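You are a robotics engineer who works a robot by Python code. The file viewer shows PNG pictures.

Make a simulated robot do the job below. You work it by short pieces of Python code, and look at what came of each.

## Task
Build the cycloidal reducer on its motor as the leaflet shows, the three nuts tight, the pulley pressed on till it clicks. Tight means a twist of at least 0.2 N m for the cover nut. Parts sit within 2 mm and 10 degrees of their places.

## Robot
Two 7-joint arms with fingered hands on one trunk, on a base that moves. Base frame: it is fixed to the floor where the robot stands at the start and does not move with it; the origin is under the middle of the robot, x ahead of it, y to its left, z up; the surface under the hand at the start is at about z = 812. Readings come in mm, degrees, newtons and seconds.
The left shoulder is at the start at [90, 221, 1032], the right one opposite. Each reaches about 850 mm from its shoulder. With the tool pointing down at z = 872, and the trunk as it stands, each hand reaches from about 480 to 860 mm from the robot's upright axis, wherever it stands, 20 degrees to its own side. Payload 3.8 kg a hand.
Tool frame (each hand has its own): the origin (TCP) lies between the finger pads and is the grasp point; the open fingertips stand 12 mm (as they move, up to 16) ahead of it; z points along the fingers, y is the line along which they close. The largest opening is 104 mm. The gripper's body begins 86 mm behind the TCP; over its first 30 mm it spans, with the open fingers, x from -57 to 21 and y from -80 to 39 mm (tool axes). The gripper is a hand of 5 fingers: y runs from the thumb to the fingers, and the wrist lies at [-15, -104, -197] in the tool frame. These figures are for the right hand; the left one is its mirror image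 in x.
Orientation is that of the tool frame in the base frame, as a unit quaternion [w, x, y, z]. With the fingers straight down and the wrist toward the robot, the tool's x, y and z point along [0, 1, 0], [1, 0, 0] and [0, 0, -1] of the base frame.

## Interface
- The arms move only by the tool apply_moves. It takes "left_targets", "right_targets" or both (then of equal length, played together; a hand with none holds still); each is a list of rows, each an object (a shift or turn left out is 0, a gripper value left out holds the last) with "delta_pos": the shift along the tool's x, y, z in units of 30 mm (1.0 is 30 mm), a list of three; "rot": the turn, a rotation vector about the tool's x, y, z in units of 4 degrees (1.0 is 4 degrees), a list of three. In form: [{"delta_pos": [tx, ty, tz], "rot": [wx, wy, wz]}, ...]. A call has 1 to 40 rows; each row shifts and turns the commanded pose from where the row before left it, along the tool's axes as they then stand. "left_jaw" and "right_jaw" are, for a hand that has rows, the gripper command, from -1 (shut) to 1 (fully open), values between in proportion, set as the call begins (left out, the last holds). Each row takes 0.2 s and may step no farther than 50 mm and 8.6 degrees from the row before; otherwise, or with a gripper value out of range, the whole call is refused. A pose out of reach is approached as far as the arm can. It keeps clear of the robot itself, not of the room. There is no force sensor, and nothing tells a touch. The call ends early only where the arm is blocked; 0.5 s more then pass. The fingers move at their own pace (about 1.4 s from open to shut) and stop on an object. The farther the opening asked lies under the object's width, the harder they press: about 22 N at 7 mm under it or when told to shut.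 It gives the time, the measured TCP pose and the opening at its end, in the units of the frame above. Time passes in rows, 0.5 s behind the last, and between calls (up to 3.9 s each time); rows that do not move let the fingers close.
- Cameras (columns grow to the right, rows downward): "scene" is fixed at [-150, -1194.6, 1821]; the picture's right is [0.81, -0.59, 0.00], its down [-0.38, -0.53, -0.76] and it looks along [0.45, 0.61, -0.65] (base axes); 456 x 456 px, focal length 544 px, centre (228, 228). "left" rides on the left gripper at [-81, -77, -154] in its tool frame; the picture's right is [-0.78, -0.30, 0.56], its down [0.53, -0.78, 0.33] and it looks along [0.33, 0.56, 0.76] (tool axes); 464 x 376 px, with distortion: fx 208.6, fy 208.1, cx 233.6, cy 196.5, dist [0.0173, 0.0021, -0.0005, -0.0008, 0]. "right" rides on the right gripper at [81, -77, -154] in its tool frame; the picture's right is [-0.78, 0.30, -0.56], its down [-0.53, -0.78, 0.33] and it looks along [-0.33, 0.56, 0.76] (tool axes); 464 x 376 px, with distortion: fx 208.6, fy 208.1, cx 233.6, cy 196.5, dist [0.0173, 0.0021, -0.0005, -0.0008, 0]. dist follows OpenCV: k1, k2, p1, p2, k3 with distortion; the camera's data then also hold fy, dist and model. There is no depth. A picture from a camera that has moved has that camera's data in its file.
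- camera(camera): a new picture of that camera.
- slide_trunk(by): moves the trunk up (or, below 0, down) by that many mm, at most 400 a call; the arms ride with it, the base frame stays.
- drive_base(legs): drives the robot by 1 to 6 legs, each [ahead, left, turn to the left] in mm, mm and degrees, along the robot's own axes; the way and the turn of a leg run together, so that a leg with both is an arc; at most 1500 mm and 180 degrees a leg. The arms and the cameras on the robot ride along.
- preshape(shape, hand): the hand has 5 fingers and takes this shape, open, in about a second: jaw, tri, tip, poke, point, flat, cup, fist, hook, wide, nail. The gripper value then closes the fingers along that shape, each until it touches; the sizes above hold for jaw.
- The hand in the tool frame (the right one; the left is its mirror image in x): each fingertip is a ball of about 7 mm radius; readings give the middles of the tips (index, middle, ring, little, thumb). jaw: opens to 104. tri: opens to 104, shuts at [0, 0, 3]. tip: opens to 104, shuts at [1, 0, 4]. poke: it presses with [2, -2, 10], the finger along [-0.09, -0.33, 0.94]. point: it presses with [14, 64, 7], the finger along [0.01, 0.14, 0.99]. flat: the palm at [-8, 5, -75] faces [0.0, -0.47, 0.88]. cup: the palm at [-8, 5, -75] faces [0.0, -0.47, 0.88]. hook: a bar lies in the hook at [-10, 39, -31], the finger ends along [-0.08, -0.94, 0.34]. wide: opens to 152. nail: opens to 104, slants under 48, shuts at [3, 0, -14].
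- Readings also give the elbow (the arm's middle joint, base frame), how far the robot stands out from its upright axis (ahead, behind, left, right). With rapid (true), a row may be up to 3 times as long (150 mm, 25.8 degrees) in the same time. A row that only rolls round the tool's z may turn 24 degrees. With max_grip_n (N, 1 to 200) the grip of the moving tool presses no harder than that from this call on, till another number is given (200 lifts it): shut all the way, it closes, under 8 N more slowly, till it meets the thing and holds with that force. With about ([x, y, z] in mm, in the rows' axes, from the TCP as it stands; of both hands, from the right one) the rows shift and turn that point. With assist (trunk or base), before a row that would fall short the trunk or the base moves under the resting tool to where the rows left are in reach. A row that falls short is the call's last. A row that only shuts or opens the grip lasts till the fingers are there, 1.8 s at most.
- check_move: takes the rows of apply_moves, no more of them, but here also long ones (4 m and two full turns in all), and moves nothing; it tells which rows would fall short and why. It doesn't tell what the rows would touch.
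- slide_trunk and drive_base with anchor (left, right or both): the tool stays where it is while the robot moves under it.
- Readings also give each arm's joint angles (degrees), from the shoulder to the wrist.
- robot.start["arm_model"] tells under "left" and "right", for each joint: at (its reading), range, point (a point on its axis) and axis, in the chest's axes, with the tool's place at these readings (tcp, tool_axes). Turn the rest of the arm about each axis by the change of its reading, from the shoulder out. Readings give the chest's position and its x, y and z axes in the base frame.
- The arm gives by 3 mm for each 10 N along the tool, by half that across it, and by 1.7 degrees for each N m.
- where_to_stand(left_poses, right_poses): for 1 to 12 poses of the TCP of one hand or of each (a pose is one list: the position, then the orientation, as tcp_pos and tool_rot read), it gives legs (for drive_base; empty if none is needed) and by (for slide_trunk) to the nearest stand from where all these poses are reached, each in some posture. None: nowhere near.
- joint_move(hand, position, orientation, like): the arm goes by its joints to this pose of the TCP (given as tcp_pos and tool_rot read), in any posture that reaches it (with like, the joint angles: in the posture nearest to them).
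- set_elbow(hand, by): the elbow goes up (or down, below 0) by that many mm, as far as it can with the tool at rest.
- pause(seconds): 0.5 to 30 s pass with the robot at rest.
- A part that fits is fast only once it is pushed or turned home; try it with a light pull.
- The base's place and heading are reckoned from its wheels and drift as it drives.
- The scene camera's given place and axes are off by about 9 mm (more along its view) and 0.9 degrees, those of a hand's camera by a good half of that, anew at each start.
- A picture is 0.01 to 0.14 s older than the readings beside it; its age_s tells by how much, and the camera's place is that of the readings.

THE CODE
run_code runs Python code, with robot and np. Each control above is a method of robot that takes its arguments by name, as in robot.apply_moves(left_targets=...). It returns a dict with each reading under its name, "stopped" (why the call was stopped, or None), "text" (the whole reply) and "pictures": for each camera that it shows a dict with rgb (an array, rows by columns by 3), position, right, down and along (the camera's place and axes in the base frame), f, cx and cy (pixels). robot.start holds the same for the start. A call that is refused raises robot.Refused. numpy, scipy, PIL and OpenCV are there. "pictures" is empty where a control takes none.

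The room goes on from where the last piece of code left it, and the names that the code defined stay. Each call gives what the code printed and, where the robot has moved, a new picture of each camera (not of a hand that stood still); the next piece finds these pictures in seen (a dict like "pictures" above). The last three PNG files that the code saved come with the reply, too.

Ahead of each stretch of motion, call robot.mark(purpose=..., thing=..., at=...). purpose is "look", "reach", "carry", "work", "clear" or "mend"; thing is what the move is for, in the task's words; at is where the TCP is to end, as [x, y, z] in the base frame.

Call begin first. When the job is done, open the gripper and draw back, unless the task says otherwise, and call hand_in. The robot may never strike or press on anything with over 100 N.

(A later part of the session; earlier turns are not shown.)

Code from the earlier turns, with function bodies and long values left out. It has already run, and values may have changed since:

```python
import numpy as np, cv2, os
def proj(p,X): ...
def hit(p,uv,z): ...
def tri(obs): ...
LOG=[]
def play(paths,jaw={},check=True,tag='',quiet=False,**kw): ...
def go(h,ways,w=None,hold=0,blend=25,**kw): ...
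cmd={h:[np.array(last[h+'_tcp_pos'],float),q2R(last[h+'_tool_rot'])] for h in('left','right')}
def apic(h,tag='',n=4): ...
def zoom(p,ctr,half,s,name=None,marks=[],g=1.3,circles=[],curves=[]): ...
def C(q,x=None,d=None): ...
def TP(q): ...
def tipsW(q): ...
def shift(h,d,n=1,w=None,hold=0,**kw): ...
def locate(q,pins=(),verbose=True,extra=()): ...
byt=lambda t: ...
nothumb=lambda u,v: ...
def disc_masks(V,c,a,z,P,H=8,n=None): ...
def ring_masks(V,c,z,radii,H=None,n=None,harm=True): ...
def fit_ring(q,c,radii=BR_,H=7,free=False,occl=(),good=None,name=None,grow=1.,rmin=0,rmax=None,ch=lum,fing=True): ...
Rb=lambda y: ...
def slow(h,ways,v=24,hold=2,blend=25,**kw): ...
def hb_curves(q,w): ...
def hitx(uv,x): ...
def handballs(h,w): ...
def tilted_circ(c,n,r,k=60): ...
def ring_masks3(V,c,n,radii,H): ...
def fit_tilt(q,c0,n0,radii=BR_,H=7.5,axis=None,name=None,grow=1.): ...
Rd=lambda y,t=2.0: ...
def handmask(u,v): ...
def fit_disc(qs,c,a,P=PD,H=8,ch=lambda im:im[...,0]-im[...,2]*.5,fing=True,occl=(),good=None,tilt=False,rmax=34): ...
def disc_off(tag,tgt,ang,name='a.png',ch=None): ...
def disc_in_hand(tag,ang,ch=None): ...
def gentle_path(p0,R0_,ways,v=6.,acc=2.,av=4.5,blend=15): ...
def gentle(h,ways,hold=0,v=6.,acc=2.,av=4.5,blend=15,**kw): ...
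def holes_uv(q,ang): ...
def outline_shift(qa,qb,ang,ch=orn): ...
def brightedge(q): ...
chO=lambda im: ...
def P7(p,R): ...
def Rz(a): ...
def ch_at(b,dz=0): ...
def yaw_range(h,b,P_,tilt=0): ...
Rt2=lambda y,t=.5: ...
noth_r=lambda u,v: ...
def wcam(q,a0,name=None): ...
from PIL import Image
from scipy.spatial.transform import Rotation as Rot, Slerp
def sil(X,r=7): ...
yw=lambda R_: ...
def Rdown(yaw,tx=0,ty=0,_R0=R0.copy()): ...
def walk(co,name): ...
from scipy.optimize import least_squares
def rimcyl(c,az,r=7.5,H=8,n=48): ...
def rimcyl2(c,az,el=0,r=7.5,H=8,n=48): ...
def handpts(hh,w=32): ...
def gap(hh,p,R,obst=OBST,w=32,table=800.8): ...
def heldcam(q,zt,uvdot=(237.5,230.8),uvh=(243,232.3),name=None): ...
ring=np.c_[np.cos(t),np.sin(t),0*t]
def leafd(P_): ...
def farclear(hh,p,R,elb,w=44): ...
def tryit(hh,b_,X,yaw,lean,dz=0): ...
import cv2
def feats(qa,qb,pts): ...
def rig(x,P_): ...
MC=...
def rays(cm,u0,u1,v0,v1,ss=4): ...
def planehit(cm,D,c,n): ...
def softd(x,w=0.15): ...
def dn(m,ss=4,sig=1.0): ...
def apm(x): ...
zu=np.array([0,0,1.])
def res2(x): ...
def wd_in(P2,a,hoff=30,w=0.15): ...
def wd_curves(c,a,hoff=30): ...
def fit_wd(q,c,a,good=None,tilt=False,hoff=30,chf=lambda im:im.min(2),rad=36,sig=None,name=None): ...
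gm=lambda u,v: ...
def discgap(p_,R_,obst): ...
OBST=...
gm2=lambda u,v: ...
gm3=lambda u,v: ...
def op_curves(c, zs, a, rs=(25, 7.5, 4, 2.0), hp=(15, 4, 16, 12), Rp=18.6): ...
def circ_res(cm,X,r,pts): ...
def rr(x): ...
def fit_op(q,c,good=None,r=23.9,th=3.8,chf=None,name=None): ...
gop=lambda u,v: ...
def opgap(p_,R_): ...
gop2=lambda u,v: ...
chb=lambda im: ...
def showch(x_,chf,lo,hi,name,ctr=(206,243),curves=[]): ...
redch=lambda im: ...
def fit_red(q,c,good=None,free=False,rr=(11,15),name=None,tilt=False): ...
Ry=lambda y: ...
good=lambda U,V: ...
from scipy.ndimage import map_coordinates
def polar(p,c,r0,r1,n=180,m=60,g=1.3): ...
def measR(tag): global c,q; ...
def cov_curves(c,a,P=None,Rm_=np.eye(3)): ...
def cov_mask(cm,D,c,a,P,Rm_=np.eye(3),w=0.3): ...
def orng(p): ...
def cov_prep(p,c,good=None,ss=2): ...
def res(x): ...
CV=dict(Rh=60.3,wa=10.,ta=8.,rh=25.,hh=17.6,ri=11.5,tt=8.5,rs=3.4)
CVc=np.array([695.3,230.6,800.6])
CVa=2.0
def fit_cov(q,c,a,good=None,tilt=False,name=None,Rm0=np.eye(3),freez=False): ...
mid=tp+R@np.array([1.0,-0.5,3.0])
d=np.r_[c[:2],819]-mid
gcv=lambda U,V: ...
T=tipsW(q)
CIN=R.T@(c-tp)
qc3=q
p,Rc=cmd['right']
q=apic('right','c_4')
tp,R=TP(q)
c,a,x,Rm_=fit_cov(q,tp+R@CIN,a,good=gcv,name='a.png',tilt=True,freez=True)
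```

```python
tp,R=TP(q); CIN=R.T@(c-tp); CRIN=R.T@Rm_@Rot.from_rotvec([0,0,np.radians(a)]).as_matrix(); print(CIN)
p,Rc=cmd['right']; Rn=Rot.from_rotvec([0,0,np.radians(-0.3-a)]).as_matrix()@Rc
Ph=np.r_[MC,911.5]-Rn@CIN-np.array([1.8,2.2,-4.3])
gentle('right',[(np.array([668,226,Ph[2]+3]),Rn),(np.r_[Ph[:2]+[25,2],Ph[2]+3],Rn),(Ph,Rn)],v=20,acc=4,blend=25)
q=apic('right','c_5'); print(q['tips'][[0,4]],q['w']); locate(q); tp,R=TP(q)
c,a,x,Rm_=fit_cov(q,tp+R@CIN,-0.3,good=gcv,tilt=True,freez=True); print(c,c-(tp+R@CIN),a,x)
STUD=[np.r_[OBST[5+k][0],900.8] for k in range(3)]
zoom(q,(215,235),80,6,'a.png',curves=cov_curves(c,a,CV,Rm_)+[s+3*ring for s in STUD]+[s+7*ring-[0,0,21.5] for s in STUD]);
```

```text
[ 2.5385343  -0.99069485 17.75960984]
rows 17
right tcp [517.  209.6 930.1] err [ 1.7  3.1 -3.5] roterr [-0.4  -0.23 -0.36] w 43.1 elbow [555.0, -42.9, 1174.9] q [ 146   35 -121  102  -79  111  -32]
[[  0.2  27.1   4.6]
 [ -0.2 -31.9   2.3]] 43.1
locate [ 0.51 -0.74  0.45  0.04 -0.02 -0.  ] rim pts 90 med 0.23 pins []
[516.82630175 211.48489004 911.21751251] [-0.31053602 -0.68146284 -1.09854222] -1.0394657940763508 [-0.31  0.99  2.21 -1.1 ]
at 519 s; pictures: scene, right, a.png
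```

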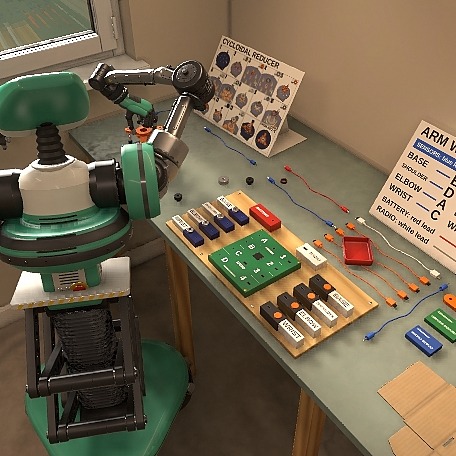

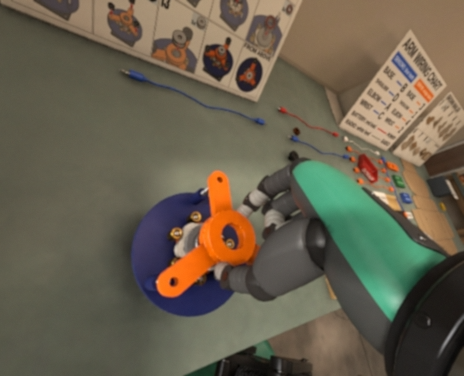

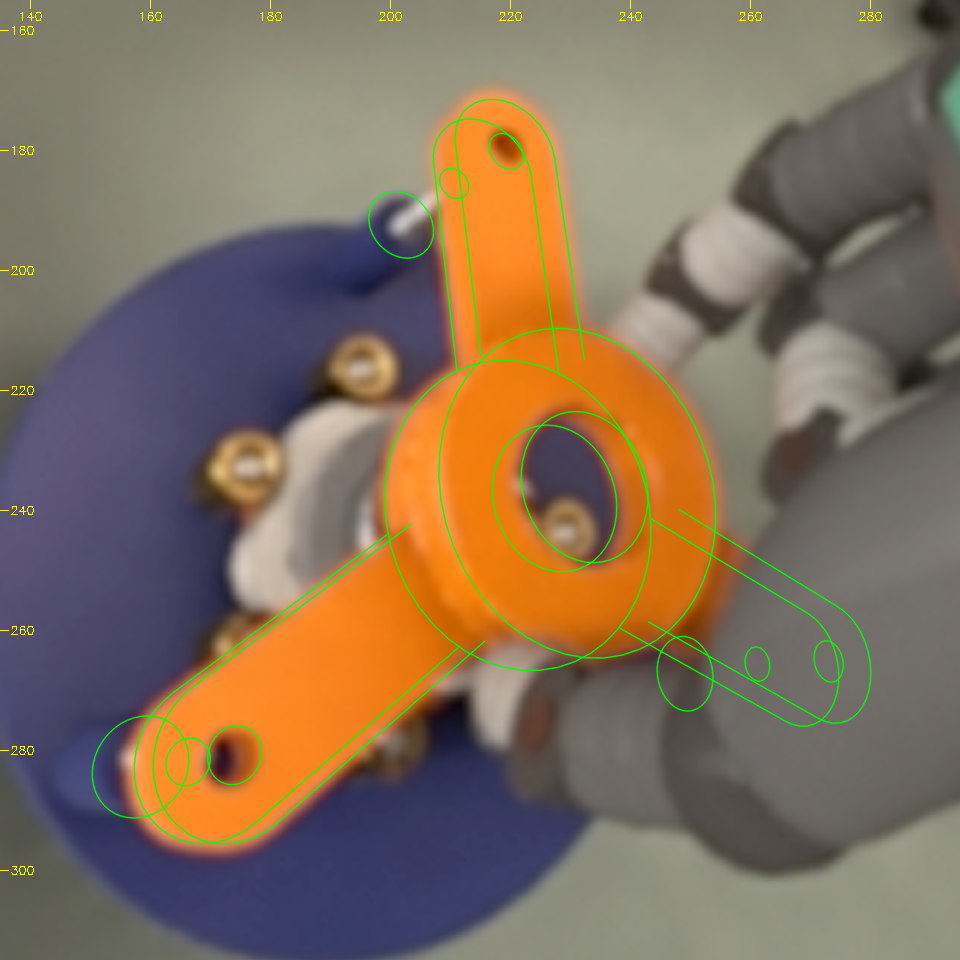

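```python
def holec(p,uv,r=4.0):
    """centre of a hole's top opening: steepest rise of red along radial lines, ellipse fit"""
    uv=np.array(uv,float); R_=p['rgb'][...,0].astype(float)
    for it in range(3):
        pts=[]
        for t in np.radians(np.arange(0,360,10)):
            d=np.array([np.cos(t),np.sin(t)]); s=np.arange(0,r+3.5,0.1); v=map_coordinates(R_,[(uv[1]+s*d[1]),(uv[0]+s*d[0])],order=3)
            hi=v[-8:].mean(); g_=np.gradient(v); i0=np.where(v<hi-0.15*(hi-v.min()))[0]
            if len(i0)==0: continue
            j=i0[-1]; k=max(0,j-18)+np.argmax(g_[max(0,j-18):j+1]); pts.append(uv+s[k]*d)
        e=cv2.fitEllipse(np.array(pts,np.float32)); uv=np.array(e[0])
    return uv,np.round(e[1],1)
ims=[];ims2=[]
for t,h0,h1 in (('c_2',(217.5,180),(172,281)),('c_3',(219.7,179),(174,282)),('c_4',(219.5,179),(173.5,282)),('c_5',(219.3,179),(174,281.5))):
    p=byt(t); u0,e0=holec(p,h0,3); u1,e1=holec(p,h1,4.5); print(t,u0.round(2),e0,u1.round(2),e1)
    if t in('c_2','c_3'):
        X0,X1=hit(C(p),u0,808.6),hit(C(p),u1,808.6); print(X0,X1,np.linalg.norm(X0-X1)/3**.5,np.degrees(np.arctan2(*(X1-X0)[1::-1]))-150)
    ims.append(zoom(p,u0,12,14,marks=[u0],g=1)); ims2.append(zoom(p,u1,12,14,marks=[u1],g=1))
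Image.fromarray(np.vstack([np.hstack(ims),np.hstack(ims2)])).save('a.png')
ims=[];ims2=[]
for t in ('r_m2','r_m6','r_rel','o9'):
    p=byt(t)
    ims.append(zoom(p,STUD[0]-[0,0,10],15,11,curves=[STUD[0]+3*ring,STUD[0]+7*ring-[0,0,21.5],STUD[0]+3*ring-[0,0,21.5]])); ims2.append(zoom(p,STUD[1]-[0,0,10],15,11,curves=[STUD[1]+3*ring,STUD[1]+7*ring-[0,0,21.5],STUD[1]+3*ring-[0,0,21.5]]))
Image.fromarray(np.vstack([np.hstack(ims),np.hstack(ims2)])).save('b.png')
```

```text
c_2 [217.43 180.23] [4.1 5.3] [171.61 281.02] [7.9 9.2]
[754.09310087 233.59816956 808.6       ] [661.88592002 282.71012216 808.6       ] 60.316244598816596 1.9590694853118578
c_3 [219.74 179.04] [4.  5.5] [173.77 281.97] [8.1 9.6]
[753.66605182 233.82014058 808.6       ] [661.35831853 282.761953   808.6       ] 60.32141308144285 2.0673426424027355
c_4 [219.63 179.31] [3.9 5.5] [173.52 281.58] [8.3 9.5]
c_5 [219.5  179.26] [4.3 5.9] [173.6 281.4] [7.8 9.4]
at 519 s; pictures: a.png, b.png
```

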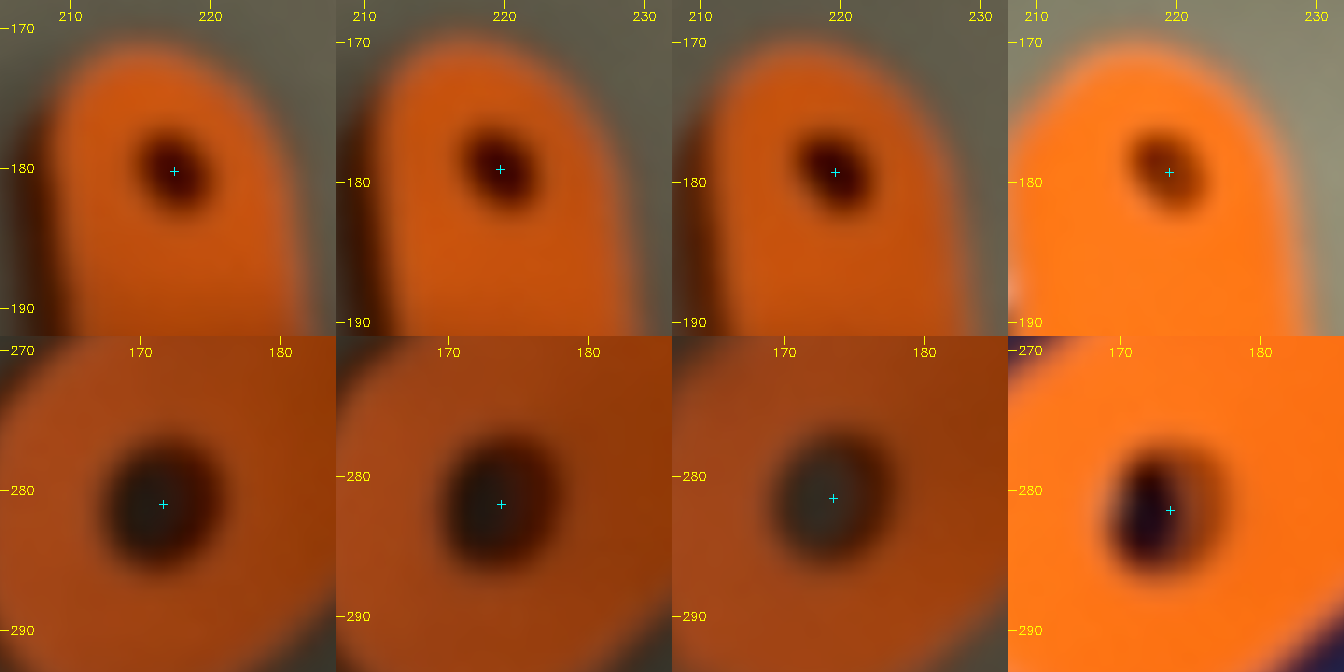

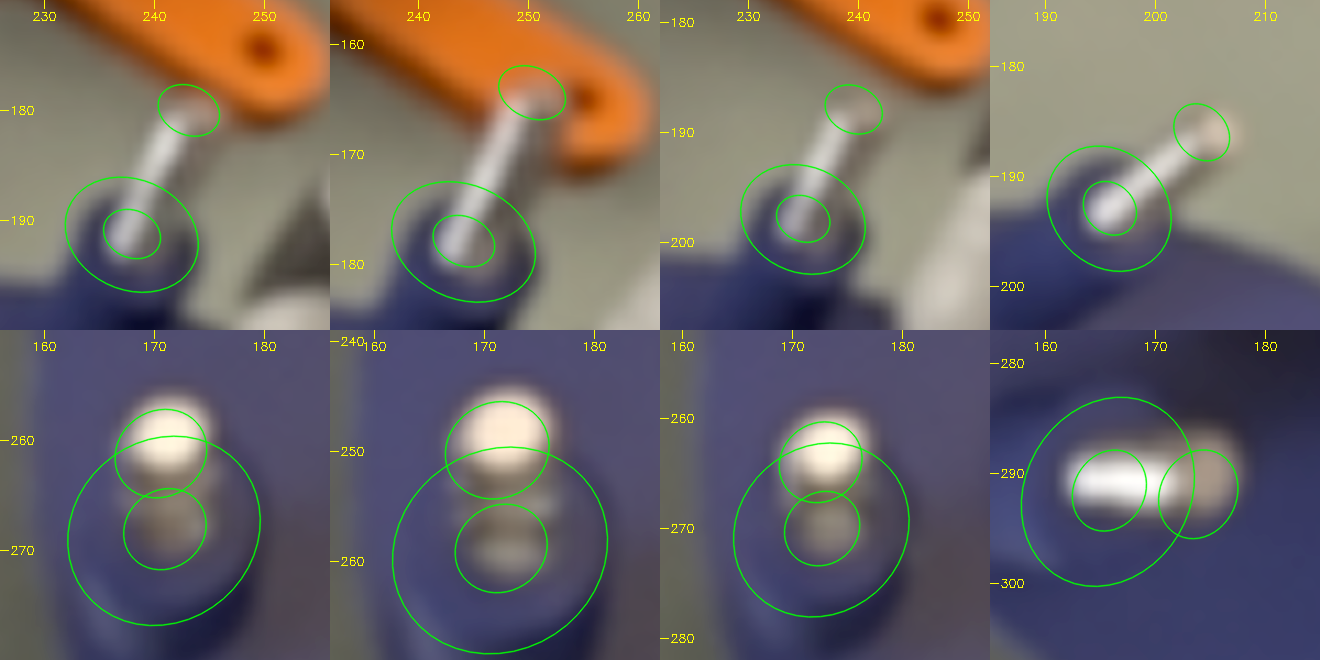

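```python
tags=['b7','b10','d5','d8','d11','d12','o1','o5','o7','o9','r_m1','r_m3','r_m6','r_rel','c_5']
rows_=[]
for k in range(3):
    ims=[]
    for t in tags:
        p=byt(t)
        if 'd' not in p or not np.any(p['d']): locate(p,verbose=False)
        im=zoom(p,STUD[k]-[0,0,12],16,5,g=1.3); cv2.putText(im,t,(60,150),0,0.5,(0,255,255),1); ims.append(im)
    ims.append(ims[0]*0); rows_+= [np.hstack(ims[:8]),np.hstack(ims[8:])]
Image.fromarray(np.vstack(rows_)).save('a.png')
```

```text
at 519 s; pictures: a.png
```

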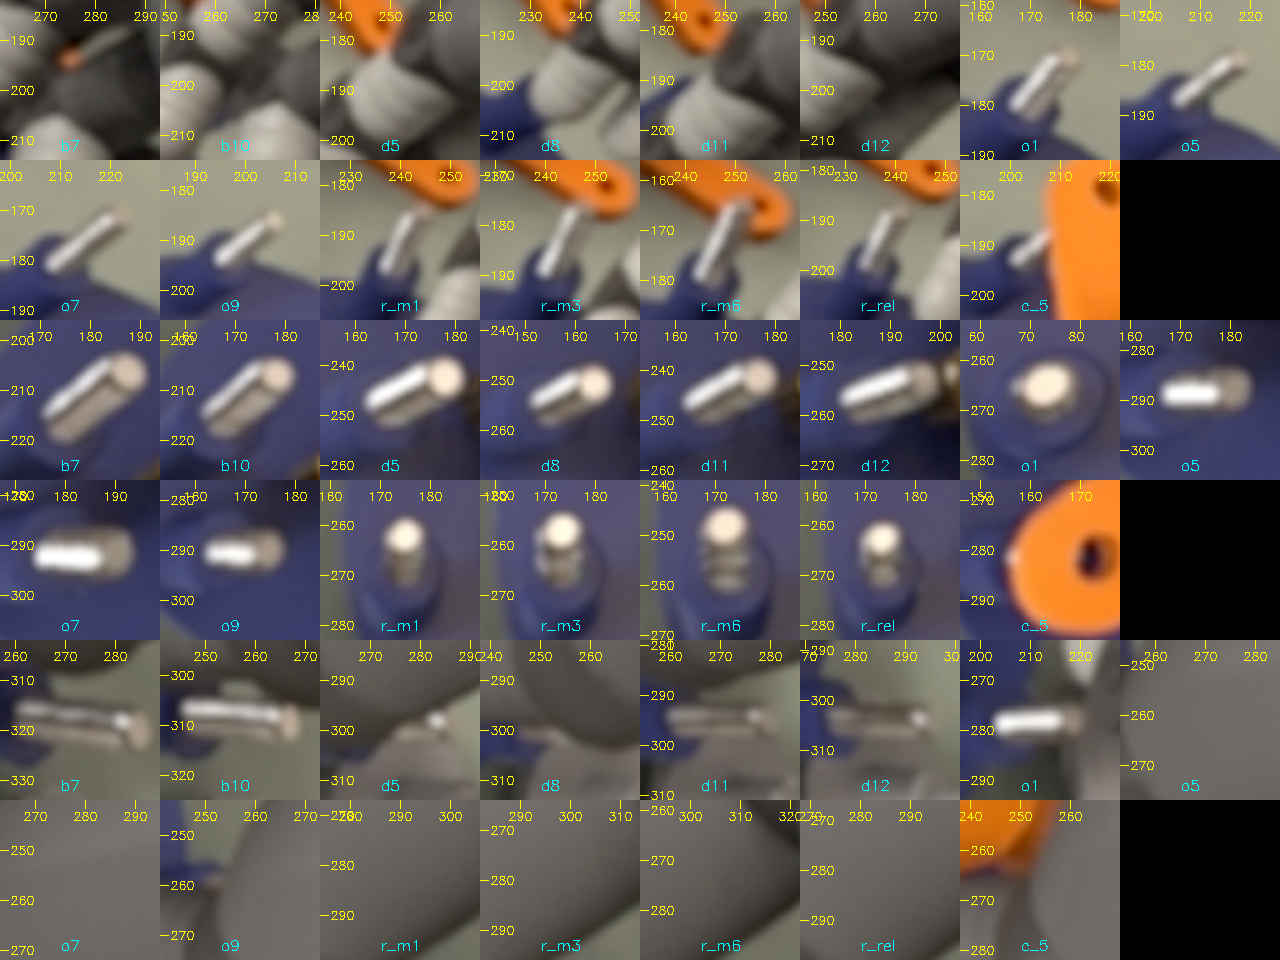

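```python
def studtop(p,X,r=2.9):
    cm=C(p); U=np.array(proj(cm,X+6.5*ring)); u0,v0=U.min(0).astype(int); u1,v1=U.max(0).astype(int)+2
    D=rays(cm,u0,u1,v0,v1,ss=4); y=p['rgb'][v0:v1,u0:u1].astype(float)
    dv=X-cm['position']; e=np.array([-dv[1],dv[0],0]); e/=np.linalg.norm(e)
    def res(x):
        c_=X+[x[0],x[1],0]; Q=planehit(cm,D,c_,zu); top=softd(np.linalg.norm(Q,axis=-1)-r+.25)
        side=np.max([softd(np.linalg.norm(planehit(cm,D,c_-[0,0,z],zu),axis=-1)-r) for z in np.arange(0.3,21,1.5)],0)*(1-top)
        s=Q@e/r; fs=[dn(top,4,1.0)]+[dn(side*np.exp(-((s-m)/0.35)**2),4,1.0) for m in (-.9,-.45,0,.45,.9)]
        A_=np.stack(fs+[np.ones(fs[0].shape)],-1).reshape(-1,7); Y=y.reshape(-1,3); k=np.linalg.lstsq(A_.T@A_+1e-3*np.eye(7),A_.T@Y,rcond=None)[0]
        return (A_@k-Y).ravel()
    o=min([least_squares(res,x0,loss='soft_l1',f_scale=6) for x0 in ([0,0],[1.2,0])],key=lambda o:o.cost); return proj(cm,X+[o.x[0],o.x[1],0])
ST=[]; rows_=[]
for k,ts in ((0,['o1','o5','o7','o9','r_m1','r_rel']),(1,['b7','b10','d5','d8','d11','o1','o7','o9','r_m1','r_m3','r_m6','r_rel']),(2,['b7','b10','o1'])):
    obs=[(C(byt(t)),studtop(byt(t),STUD[k])) for t in ts]
    X_,e=tri(obs); print(k,X_.round(2),e); ST.append(X_)
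    print('   at 901:',[ (hit(c_,u,901.)[:2]-MC).round(1).tolist() for c_,u in obs])
    rows_+=[zoom(byt(t),u,8,10,marks=[u]) for t,(c_,u) in zip(ts,obs)]
Image.fromarray(np.vstack([np.hstack(rows_[i:i+7]) for i in (0,7,14)])).save('a.png')
for X_ in ST: d=X_[:2]-MC; print(np.hypot(*d),np.degrees(np.arctan2(d[1],d[0]))%120)
```

```text
0 [576.44 211.57 905.47] [array([ 0. , -0.9]), array([-0. , -0.1]), array([ 0.4, -0.4]), array([ 0.4, -0.1]), array([-0.8,  2.2]), array([ 0.1, -1. ])]
   at 901: [[60.7, -1.2], [60.8, -3.0], [60.6, -2.7], [60.4, -2.1], [65.6, -1.8], [60.9, -0.8]]
1 [488.6  263.75 901.01] [array([-0.1, -0.3]), array([-0. , -0.1]), array([-0.5, -0.2]), array([-0.1,  0. ]), array([-0.1,  0.1]), array([ 0.5, -0.2]), array([0. , 0.2]), array([0.1, 0.3]), array([0.2, 0.1]), array([ 0.2, -0. ]), array([ 0.2, -0.1]), array([ 0.1, -0.2])]
   at 901: [[-29.1, 52.2], [-29.0, 52.3], [-28.9, 52.0], [-28.9, 52.3], [-28.9, 52.3], [-29.1, 52.6], [-28.8, 52.3], [-28.7, 52.3], [-28.9, 52.5], [-29.0, 52.5], [-29.0, 52.5], [-29.1, 52.4]]
2 [486.19 160.57 904.07] [array([ 2.6, -0.4]), array([-3.2, -0.3]), array([0.9, 0.1])]
   at 901: [[-31.4, -51.6], [-27.9, -56.0], [-31.1, -51.7]]
58.90271670280291 0.16903919606324944
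59.81057811190272 118.93305015804012
59.71683085242349 118.34021250983737
at 519 s; pictures: a.png
```

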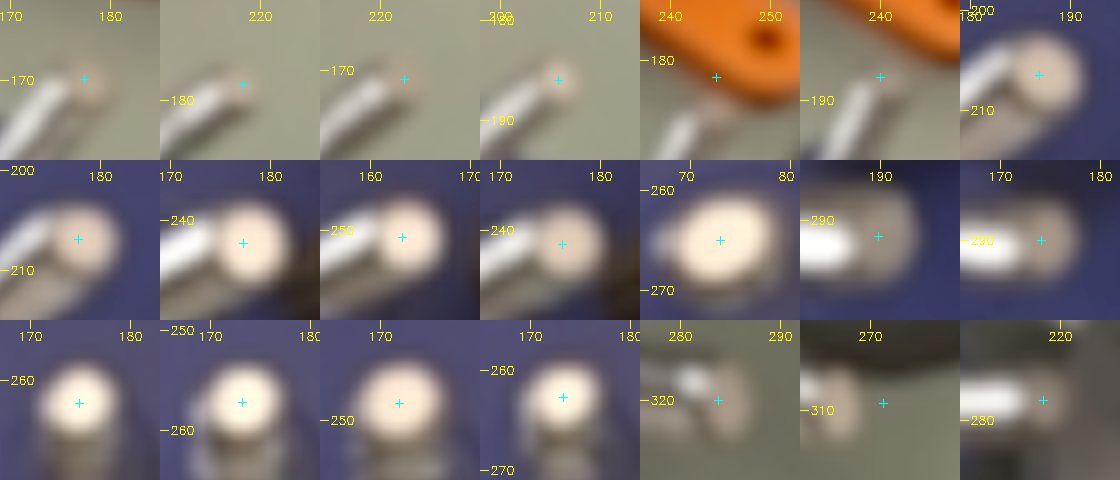

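```python
STUD=[np.r_[MC+d,901.] for d in ((60.3,-1.3),(-28.95,52.35),(-31.2,-51.65))]
from scipy.optimize import brentq
def covoff(q,h0=(219.5,179.3),h1=(173.6,281.4),name='a.png'):
    u0,_=holec(q,h0,3); u1,_=holec(q,h1,4.5); cm=C(q)
    z=brentq(lambda z:np.linalg.norm(hit(cm,u0,z)-hit(cm,u1,z))-104.1,780,980)
    X0,X1=hit(cm,u0,z),hit(cm,u1,z); v=X1-X0; a=np.degrees(np.arctan2(v[1],v[0]))-150
    c=(X0+X1)/2-30.05*np.array([np.cos(np.radians(a+60)),np.sin(np.radians(a+60)),0])-[0,0,8]
    print('px',u0.round(2),u1.round(2),'arm top z',round(z,1),'tcp',TP(q)[0].round(1),'angle',round(a,2),'e0',(X0-STUD[0])[:2].round(2),'e1',(X1-STUD[1])[:2].round(2),'centre off',(c[:2]-MC).round(2))
    if name:
        cu=[s+3*ring for s in STUD]+[s+7*ring-[0,0,21.7] for s in STUD]+[s+3*ring-[0,0,21.7] for s in STUD]
        Image.fromarray(np.hstack([zoom(q,(212,185),24,14,curves=cu,g=1),zoom(q,(168,282),24,14,curves=cu,g=1)])).save(name)
    return c,a
c,a=covoff(q)
print(np.degrees(np.arctan2(*(STUD[1]-STUD[0])[1::-1]))-150)
covoff(qc3,(219.7,179),(174,282),None)
```

```text
px [219.5  179.26] [173.6  281.41] arm top z 921.0 tcp [516.6 209.6 930.1] angle -0.78 e0 [-0.98  1.86] e1 [-1.17  1.48] centre off [-0.77  1.38]
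-1.0109368405080374
px [219.74 179.04] [173.77 281.97] arm top z 809.2 tcp [693.6 228.6 817.3] angle 2.07 e0 [175.51  24.11] e1 [172.78  19.22] centre off [175.74  20.64]
at 519 s; pictures: a.png
```

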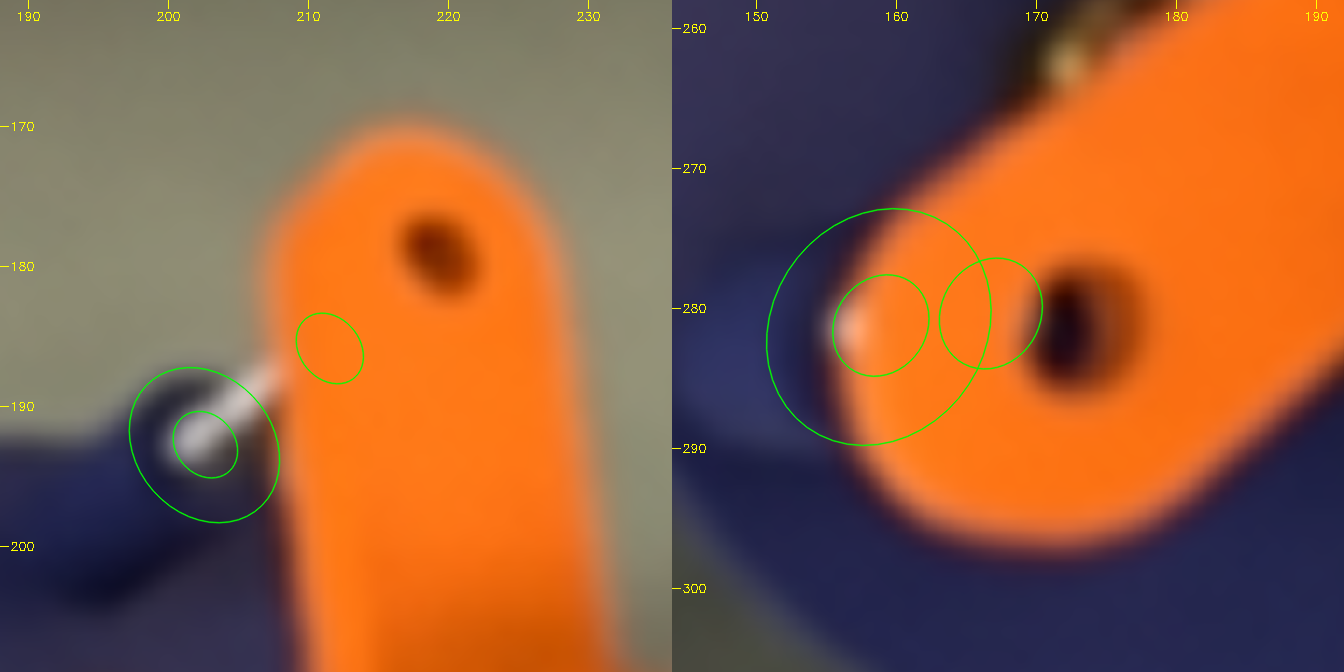

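```python
def nudge(h,d,rv=(0,0,0),n=1,**kw):
    p,R=cmd[h]; d=np.array(d,float); rv=np.radians(rv)
    return play({h:[(p+d*k/n,Rot.from_rotvec(rv*k/n).as_matrix()@R) for k in range(1,n+1)]},check=False,**kw)
nudge('right',[1.05,-1.6,-9.3],(0.25,0,-0.25),n=3)
q=apic('right','c_6'); locate(q); c,a=covoff(q)
```

```text
right tcp [518.7 207.5 918.7] err [ 2.3  2.6 -5.6] roterr [ 0.2   0.13 -0.26] w 43.1 elbow [560.1, -48.2, 1172.7] q [ 145   36 -121  104  -80  110  -31]
locate [ 0.37 -1.42  0.92  0.02 -0.02 -0.  ] rim pts 83 med 0.18 pins []
px [219.45 179.23] [173.74 281.34] arm top z 910.4 tcp [519.  207.1 920.2] angle -0.55 e0 [ 1.59 -0.76] e1 [ 1.19 -1.5 ] centre off [ 1.79 -1.48]
at 520 s; pictures: scene, right, a.png
```

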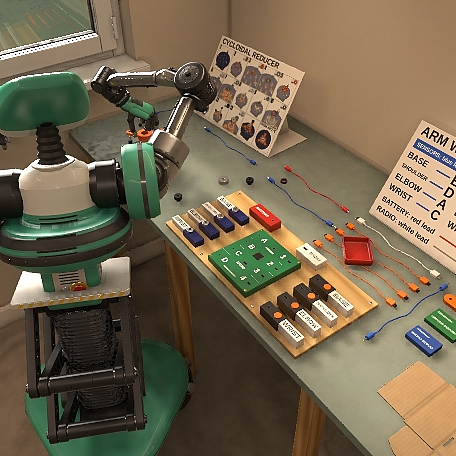

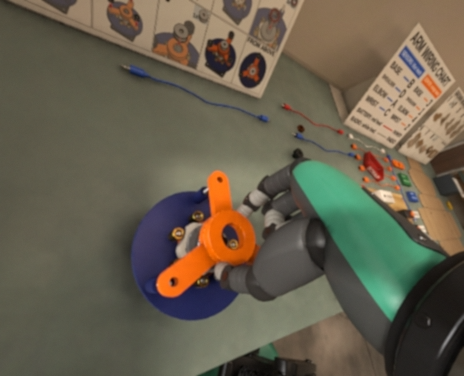

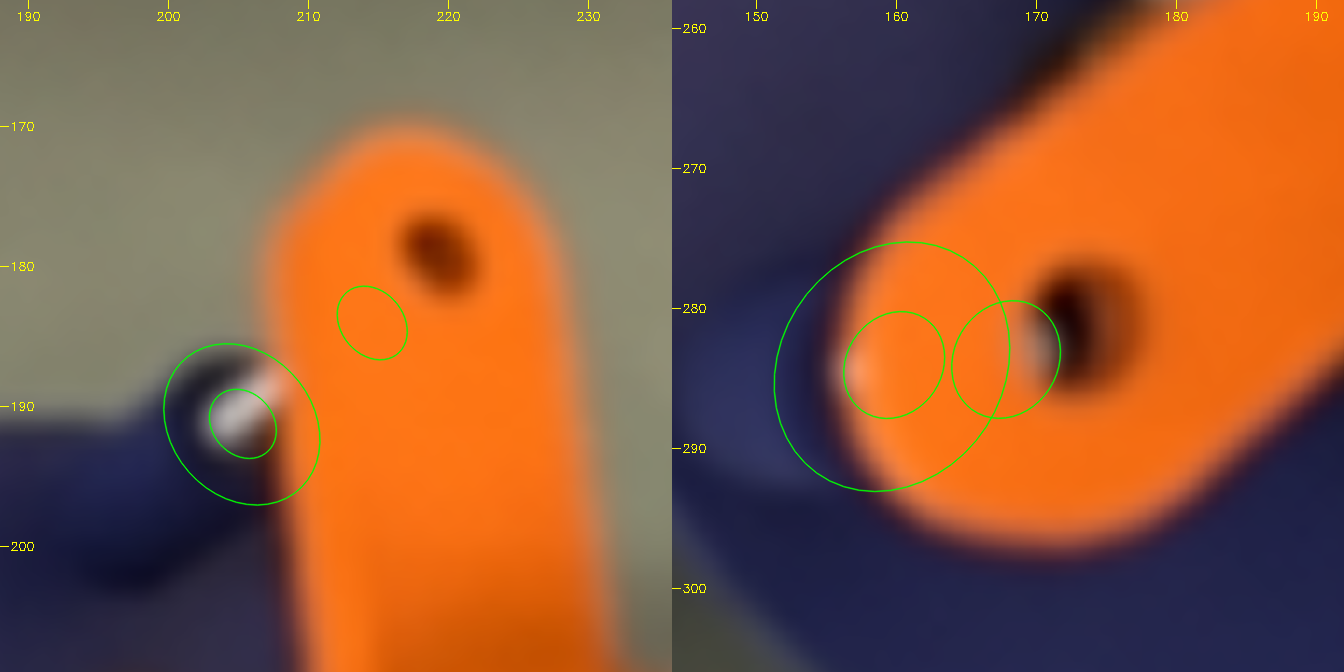

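```python
nudge('right',[-1.2,0.9,0.2],(0,0,-0.3),n=1)
q=apic('right','c_7'); locate(q); c,a=covoff(q)
```

```text
right tcp [516.1 208.8 918.9] err [ 0.9  3.  -5.6] roterr [ 0.01  0.02 -0.38] w 43.1 elbow [559.8, -45.8, 1172.0] q [ 145   36 -121  104  -80  110  -30]
locate [ 0.59 -1.04  0.3   0.02 -0.02 -0.  ] rim pts 76 med 0.18 pins []
px [219.49 179.18] [173.39 281.43] arm top z 910.5 tcp [516.5 208.3 919.8] angle -1.17 e0 [-1.04  0.19] e1 [-0.86  0.43] centre off [-0.83  0.13]
at 520 s; pictures: scene, a.png
```

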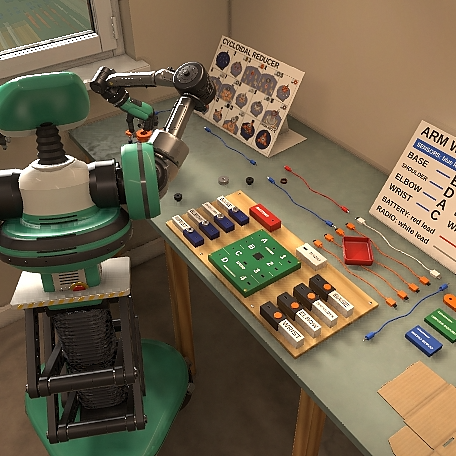

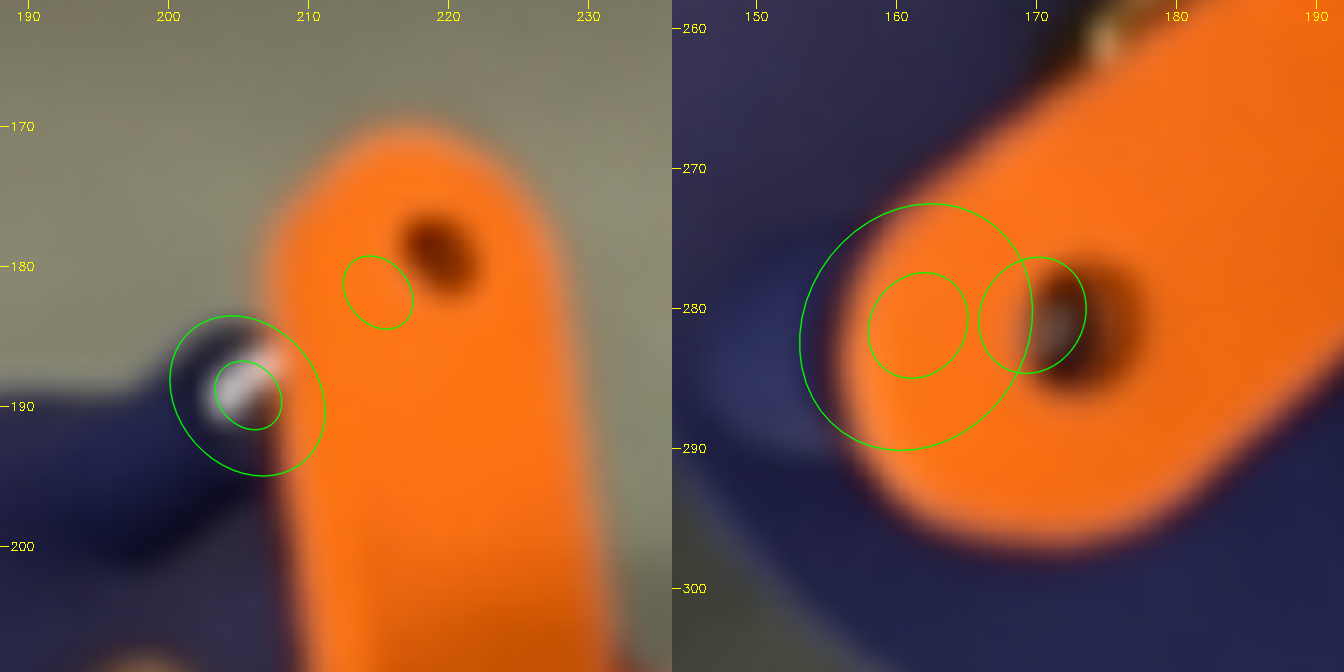

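```python
nudge('right',[0.35,-0.1,-4.2],(0,0,0.05),n=2)
q=apic('right','c_8'); locate(q); c,a=covoff(q)
```

```text
right tcp [518.5 208.5 914.4] err [ 3.   2.8 -5.9] roterr [-0.05  0.12 -0.43] w 43.1 elbow [559.6, -44.1, 1171.1] q [ 144   36 -121  104  -80  109  -30]
locate [ 0.71 -1.11  0.31  0.04 -0.03 -0.  ] rim pts 92 med 0.17 pins []
px [219.28 179.25] [173.33 281.88] arm top z 906.0 tcp [518.4 207.6 915.3] angle -1.06 e0 [ 0.68 -0.22] e1 [ 0.75 -0.17] centre off [ 0.89 -0.41]
at 521 s; pictures: scene, right, a.png
```

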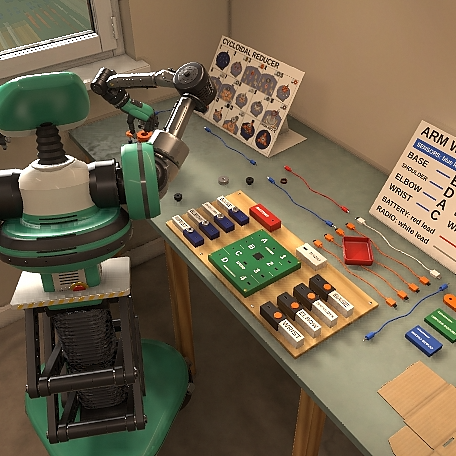

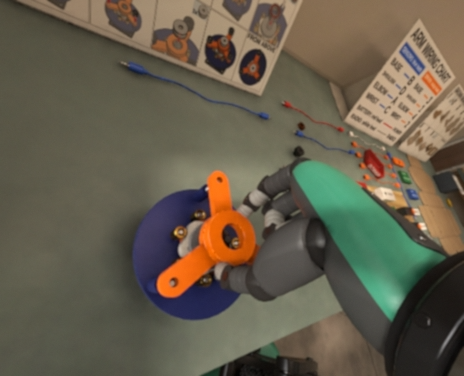

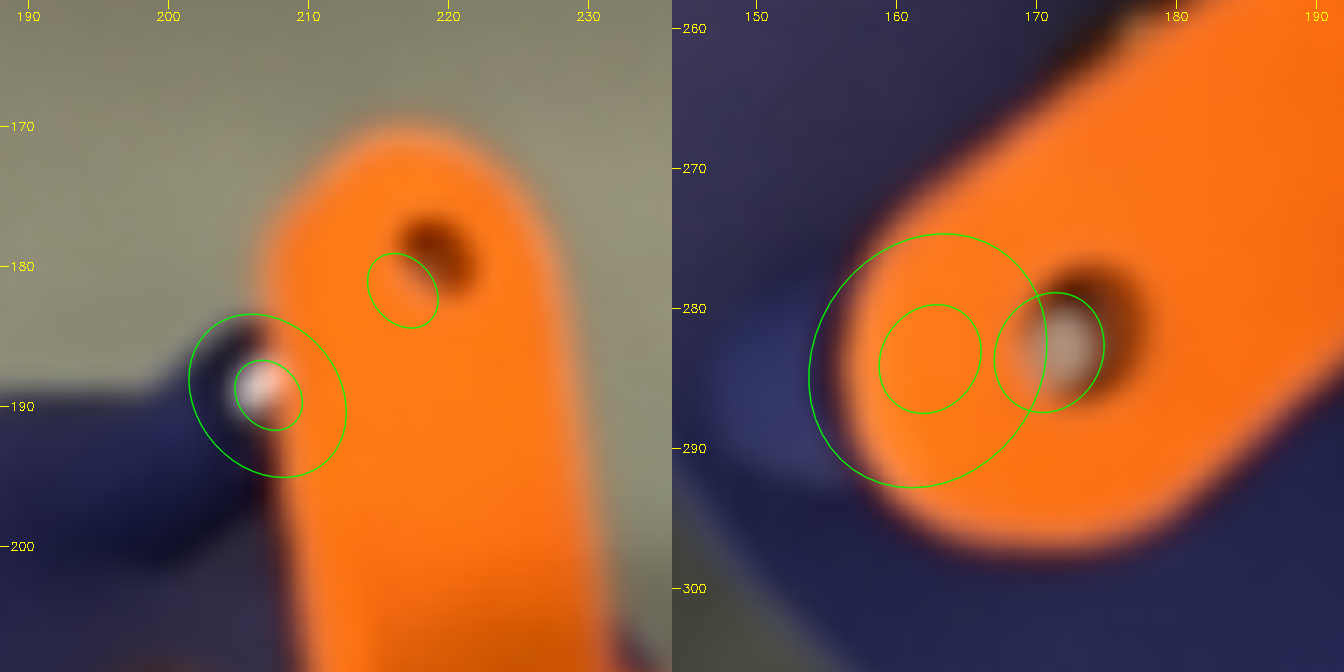

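```python
nudge('right',[-0.5,0.2,-13],n=5)
q=apic('right','c_9'); locate(q)
def covview(q,zb,name='a.png'):
    zoom(q,(212,235),76,6,name,curves=cov_curves(np.r_[MC,zb],-1.1,CV)[:3]+[cu for i,cu in enumerate(cov_curves(np.r_[MC,zb],-1.1,CV)[4:]) if i%3!=1],g=1)
tp,R=TP(q); zb=tp[2]-17.3; print(tp,zb); covview(q,zb)
Image.fromarray(np.hstack([zoom(byt('c_8'),(212,235),76,4,g=1),zoom(q,(212,235),76,4,g=1)])).save('b.png')
```

```text
right tcp [518.5 208.1 902. ] err [ 3.5  2.2 -5.3] roterr [-0.05  0.12 -0.43] w 43.0 elbow [557.3, -40.5, 1165.7] q [ 143   36 -122  104  -81  108  -29]
locate [ 0.37 -0.36  0.92  0.05 -0.01 -0.  ] rim pts 83 med 0.17 pins []
[517.6253909  207.62336047 903.03630431] 885.7363043149973
at 522 s; pictures: scene, right, a.png, b.png
```

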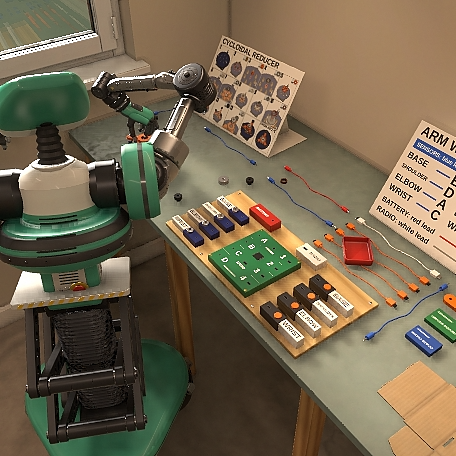

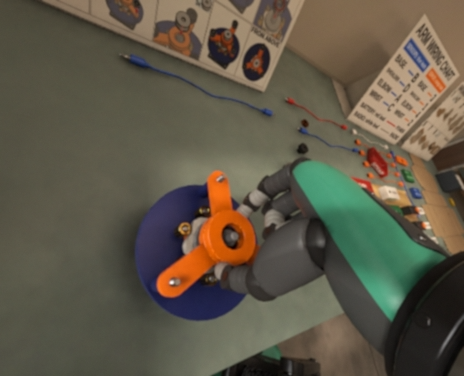

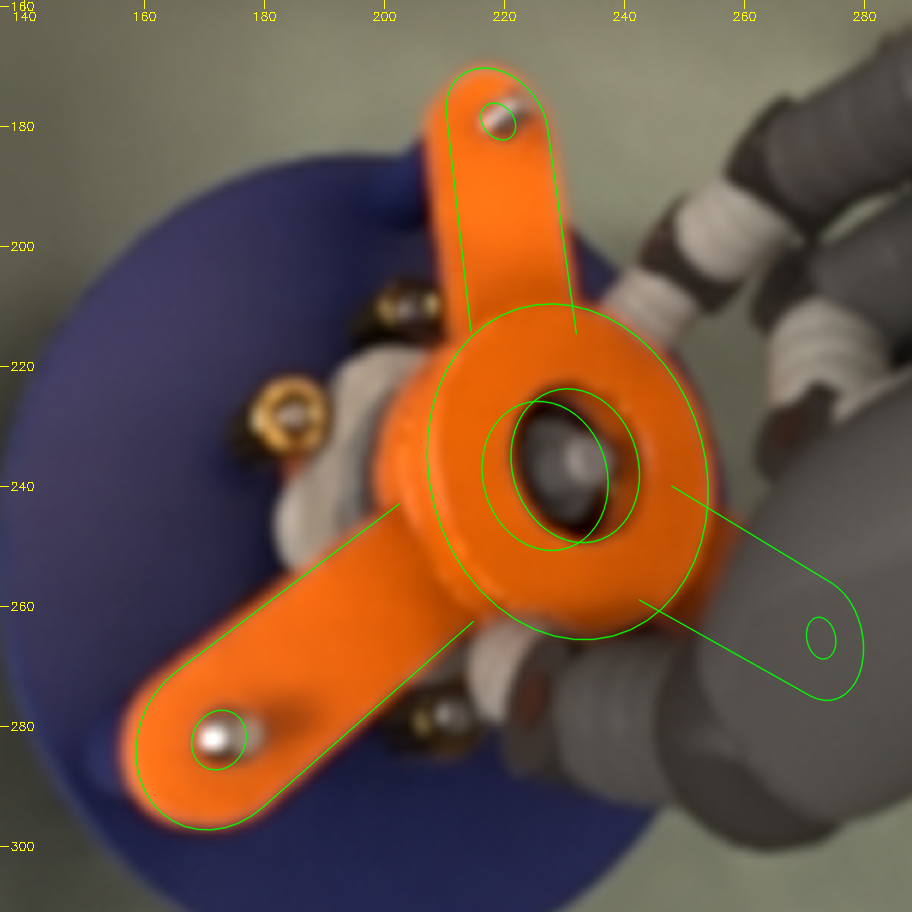

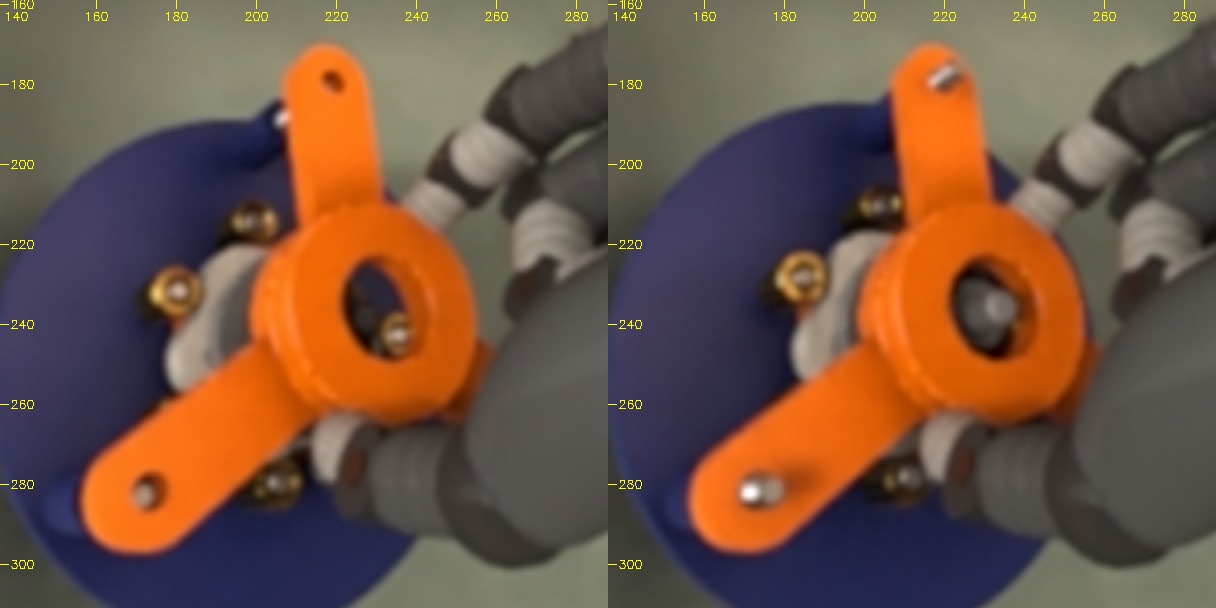

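```python
nudge('right',[0,0,-7.8],n=3)
q=apic('right','c_10'); locate(q)
tp,R=TP(q); zb=tp[2]-17.3; print(tp,zb,q['tips'][[0,4]]); covview(q,879.3)
Image.fromarray(np.hstack([zoom(byt('c_9'),(212,235),76,4,g=1),zoom(q,(212,235),76,4,g=1)])).save('b.png')
```

```text
right tcp [517.8 207.8 893.5] err [ 2.8  1.9 -6. ] roterr [ 0.01  0.02 -0.43] w 43.0 elbow [563.7, -42.4, 1161.2] q [ 142   36 -122  105  -81  108  -28]
locate [ 0.43 -0.69  0.56  0.19  0.03 -0.  ] rim pts 95 med 0.19 pins []
[517.0776577  207.29672109 894.6605368 ] 877.3605368031646 [[  0.2  27.1   4.6]
 [ -0.2 -31.9   2.3]]
at 523 s; pictures: scene, right, a.png, b.png
```

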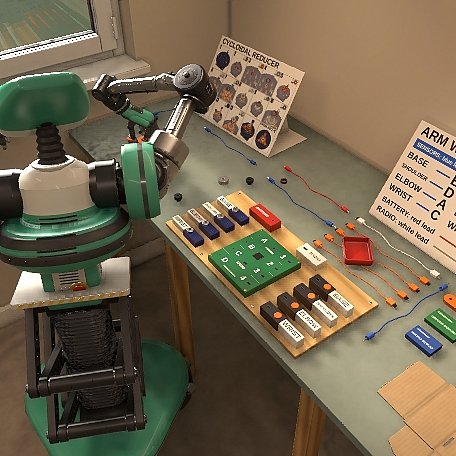

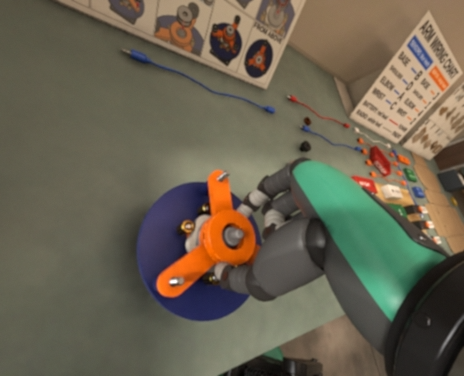

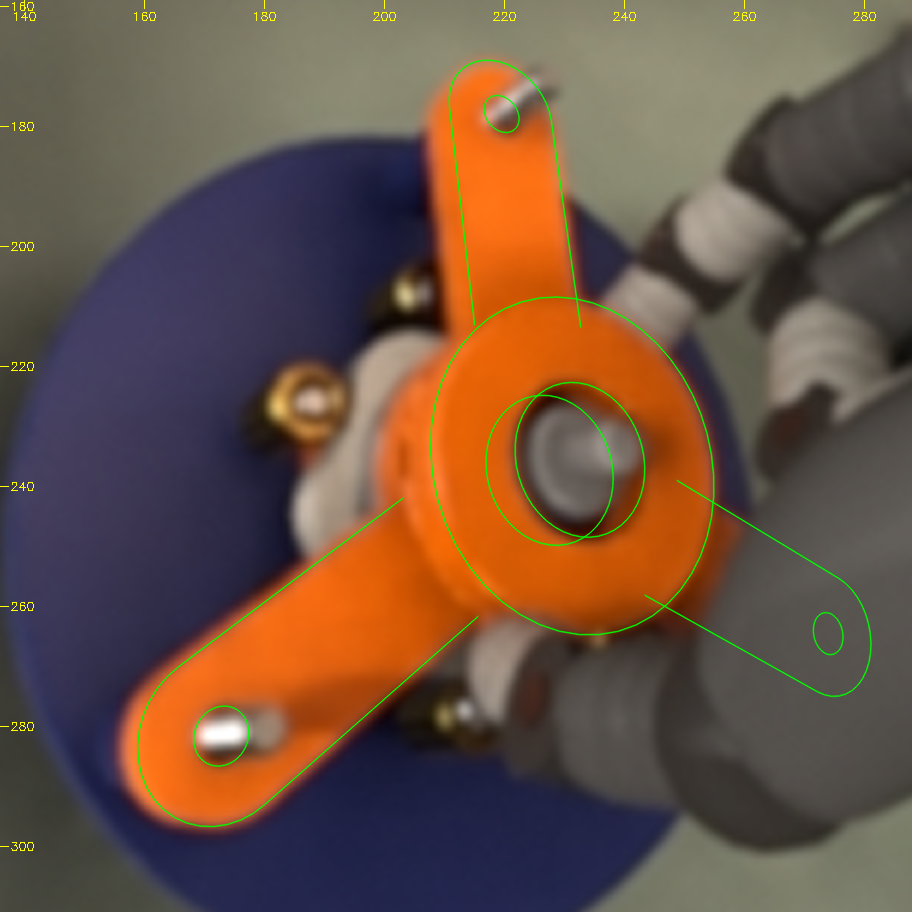

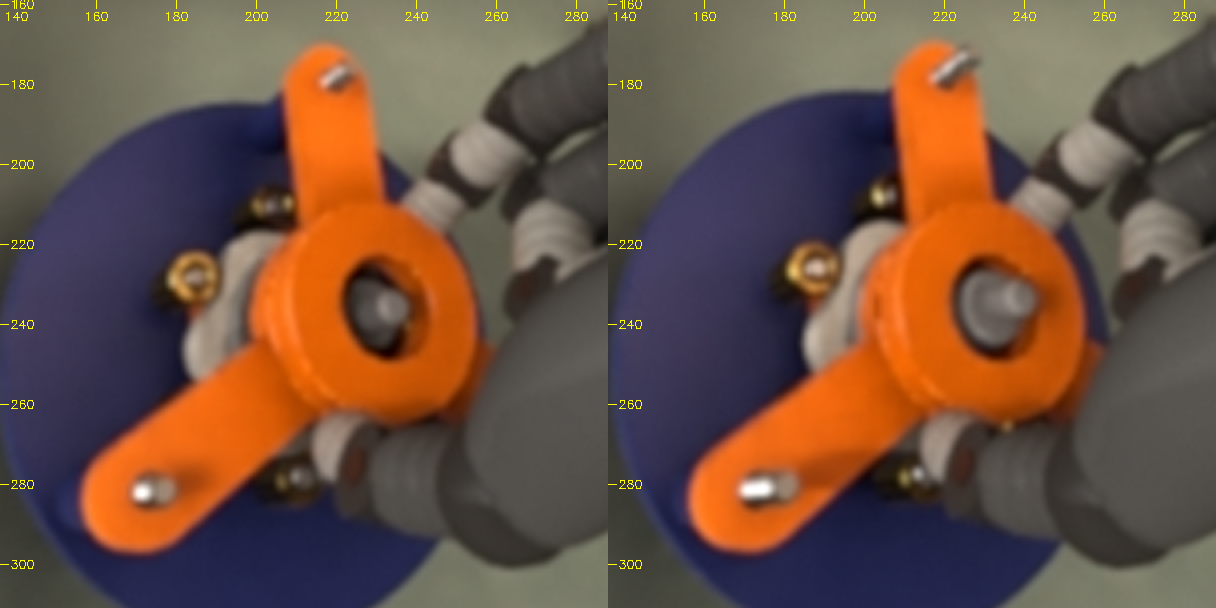

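```python
def views(X,n=6,hmin=0):
    out=[]
    for i,p in enumerate(LOG):
        if i<hmin: continue
        cm=C(p); d=X-cm['position']; uv=proj(cm,X)
        if d@cm['along']>0.5*np.linalg.norm(d) and 15<uv[0]<450 and 15<uv[1]<360:
            ut=uv if p['hand']=='right' else np.array([464-uv[0],uv[1]])
            if ut[0]>215 and ut[1]>150+max(0,(ut[0]-320))*0.6 and ut[1]<310+max(0,ut[0]-290)*1.0: continue
            out.append((np.linalg.norm(d),i,p['hand'],p['tag'],round(np.degrees(np.arcsin(-d[2]/np.linalg.norm(d))))))
    return sorted(out)[:n] if n else out
rows_=[]
for X in ([494,-22,808.],[721,-83,808.],[690,445,808.],[668,-28,808.]):
    X=np.array(X); vs=views(X,0); vs=sorted(vs); sel=vs[:1]
    for v in vs:
        if len(sel)<6 and all(abs(v[4]-s[4])>4 or abs(v[1]-s[1])>25 for s in sel): sel.append(v)
    print([(round(v[0]),)+v[1:] for v in sel])
    ims=[zoom(LOG[v[1]],X,24,5,g=2.0) for v in sel]; ims+=[ims[0]*0]*(6-len(ims)); rows_.append(np.hstack(ims))
Image.fromarray(np.vstack(rows_)).save('a.png')
zoom(byt('c_1'),(195,75),60,8,'b.png');
```

```text
[(148, 96, 'right', 'c1h', 73), (159, 54, 'left', 'r2h', 84), (187, 165, 'right', 'w2hov', 80), (200, 12, 'left', 'r1g', 53), (225, 198, 'left', 'w24', 51), (246, 36, 'left', 'n4', 34)]
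[(199, 70, 'left', 'r3g', 52), (203, 44, 'left', 'r1bg', 52), (224, 43, 'left', 't1', 57), (233, 39, 'left', 'n7', 7), (235, 38, 'left', 'n6', 13), (239, 32, 'left', 'e5', 42)]
[(164, 224, 'right', 'd2', 75), (315, 63, 'left', 'r5h', 30), (365, 234, 'right', 'd12', 40), (388, 221, 'right', 'b9', 32), (389, 98, 'right', 'c1p', 34), (445, 177, 'right', 'w8', 28)]
[(159, 39, 'left', 'n7', 10), (163, 38, 'left', 'n6', 19), (168, 70, 'left', 'r3g', 68), (169, 44, 'left', 'r1bg', 72), (193, 32, 'left', 'e5', 56), (206, 167, 'right', 'w2h', 51)]
at 523 s; pictures: a.png, b.png
```

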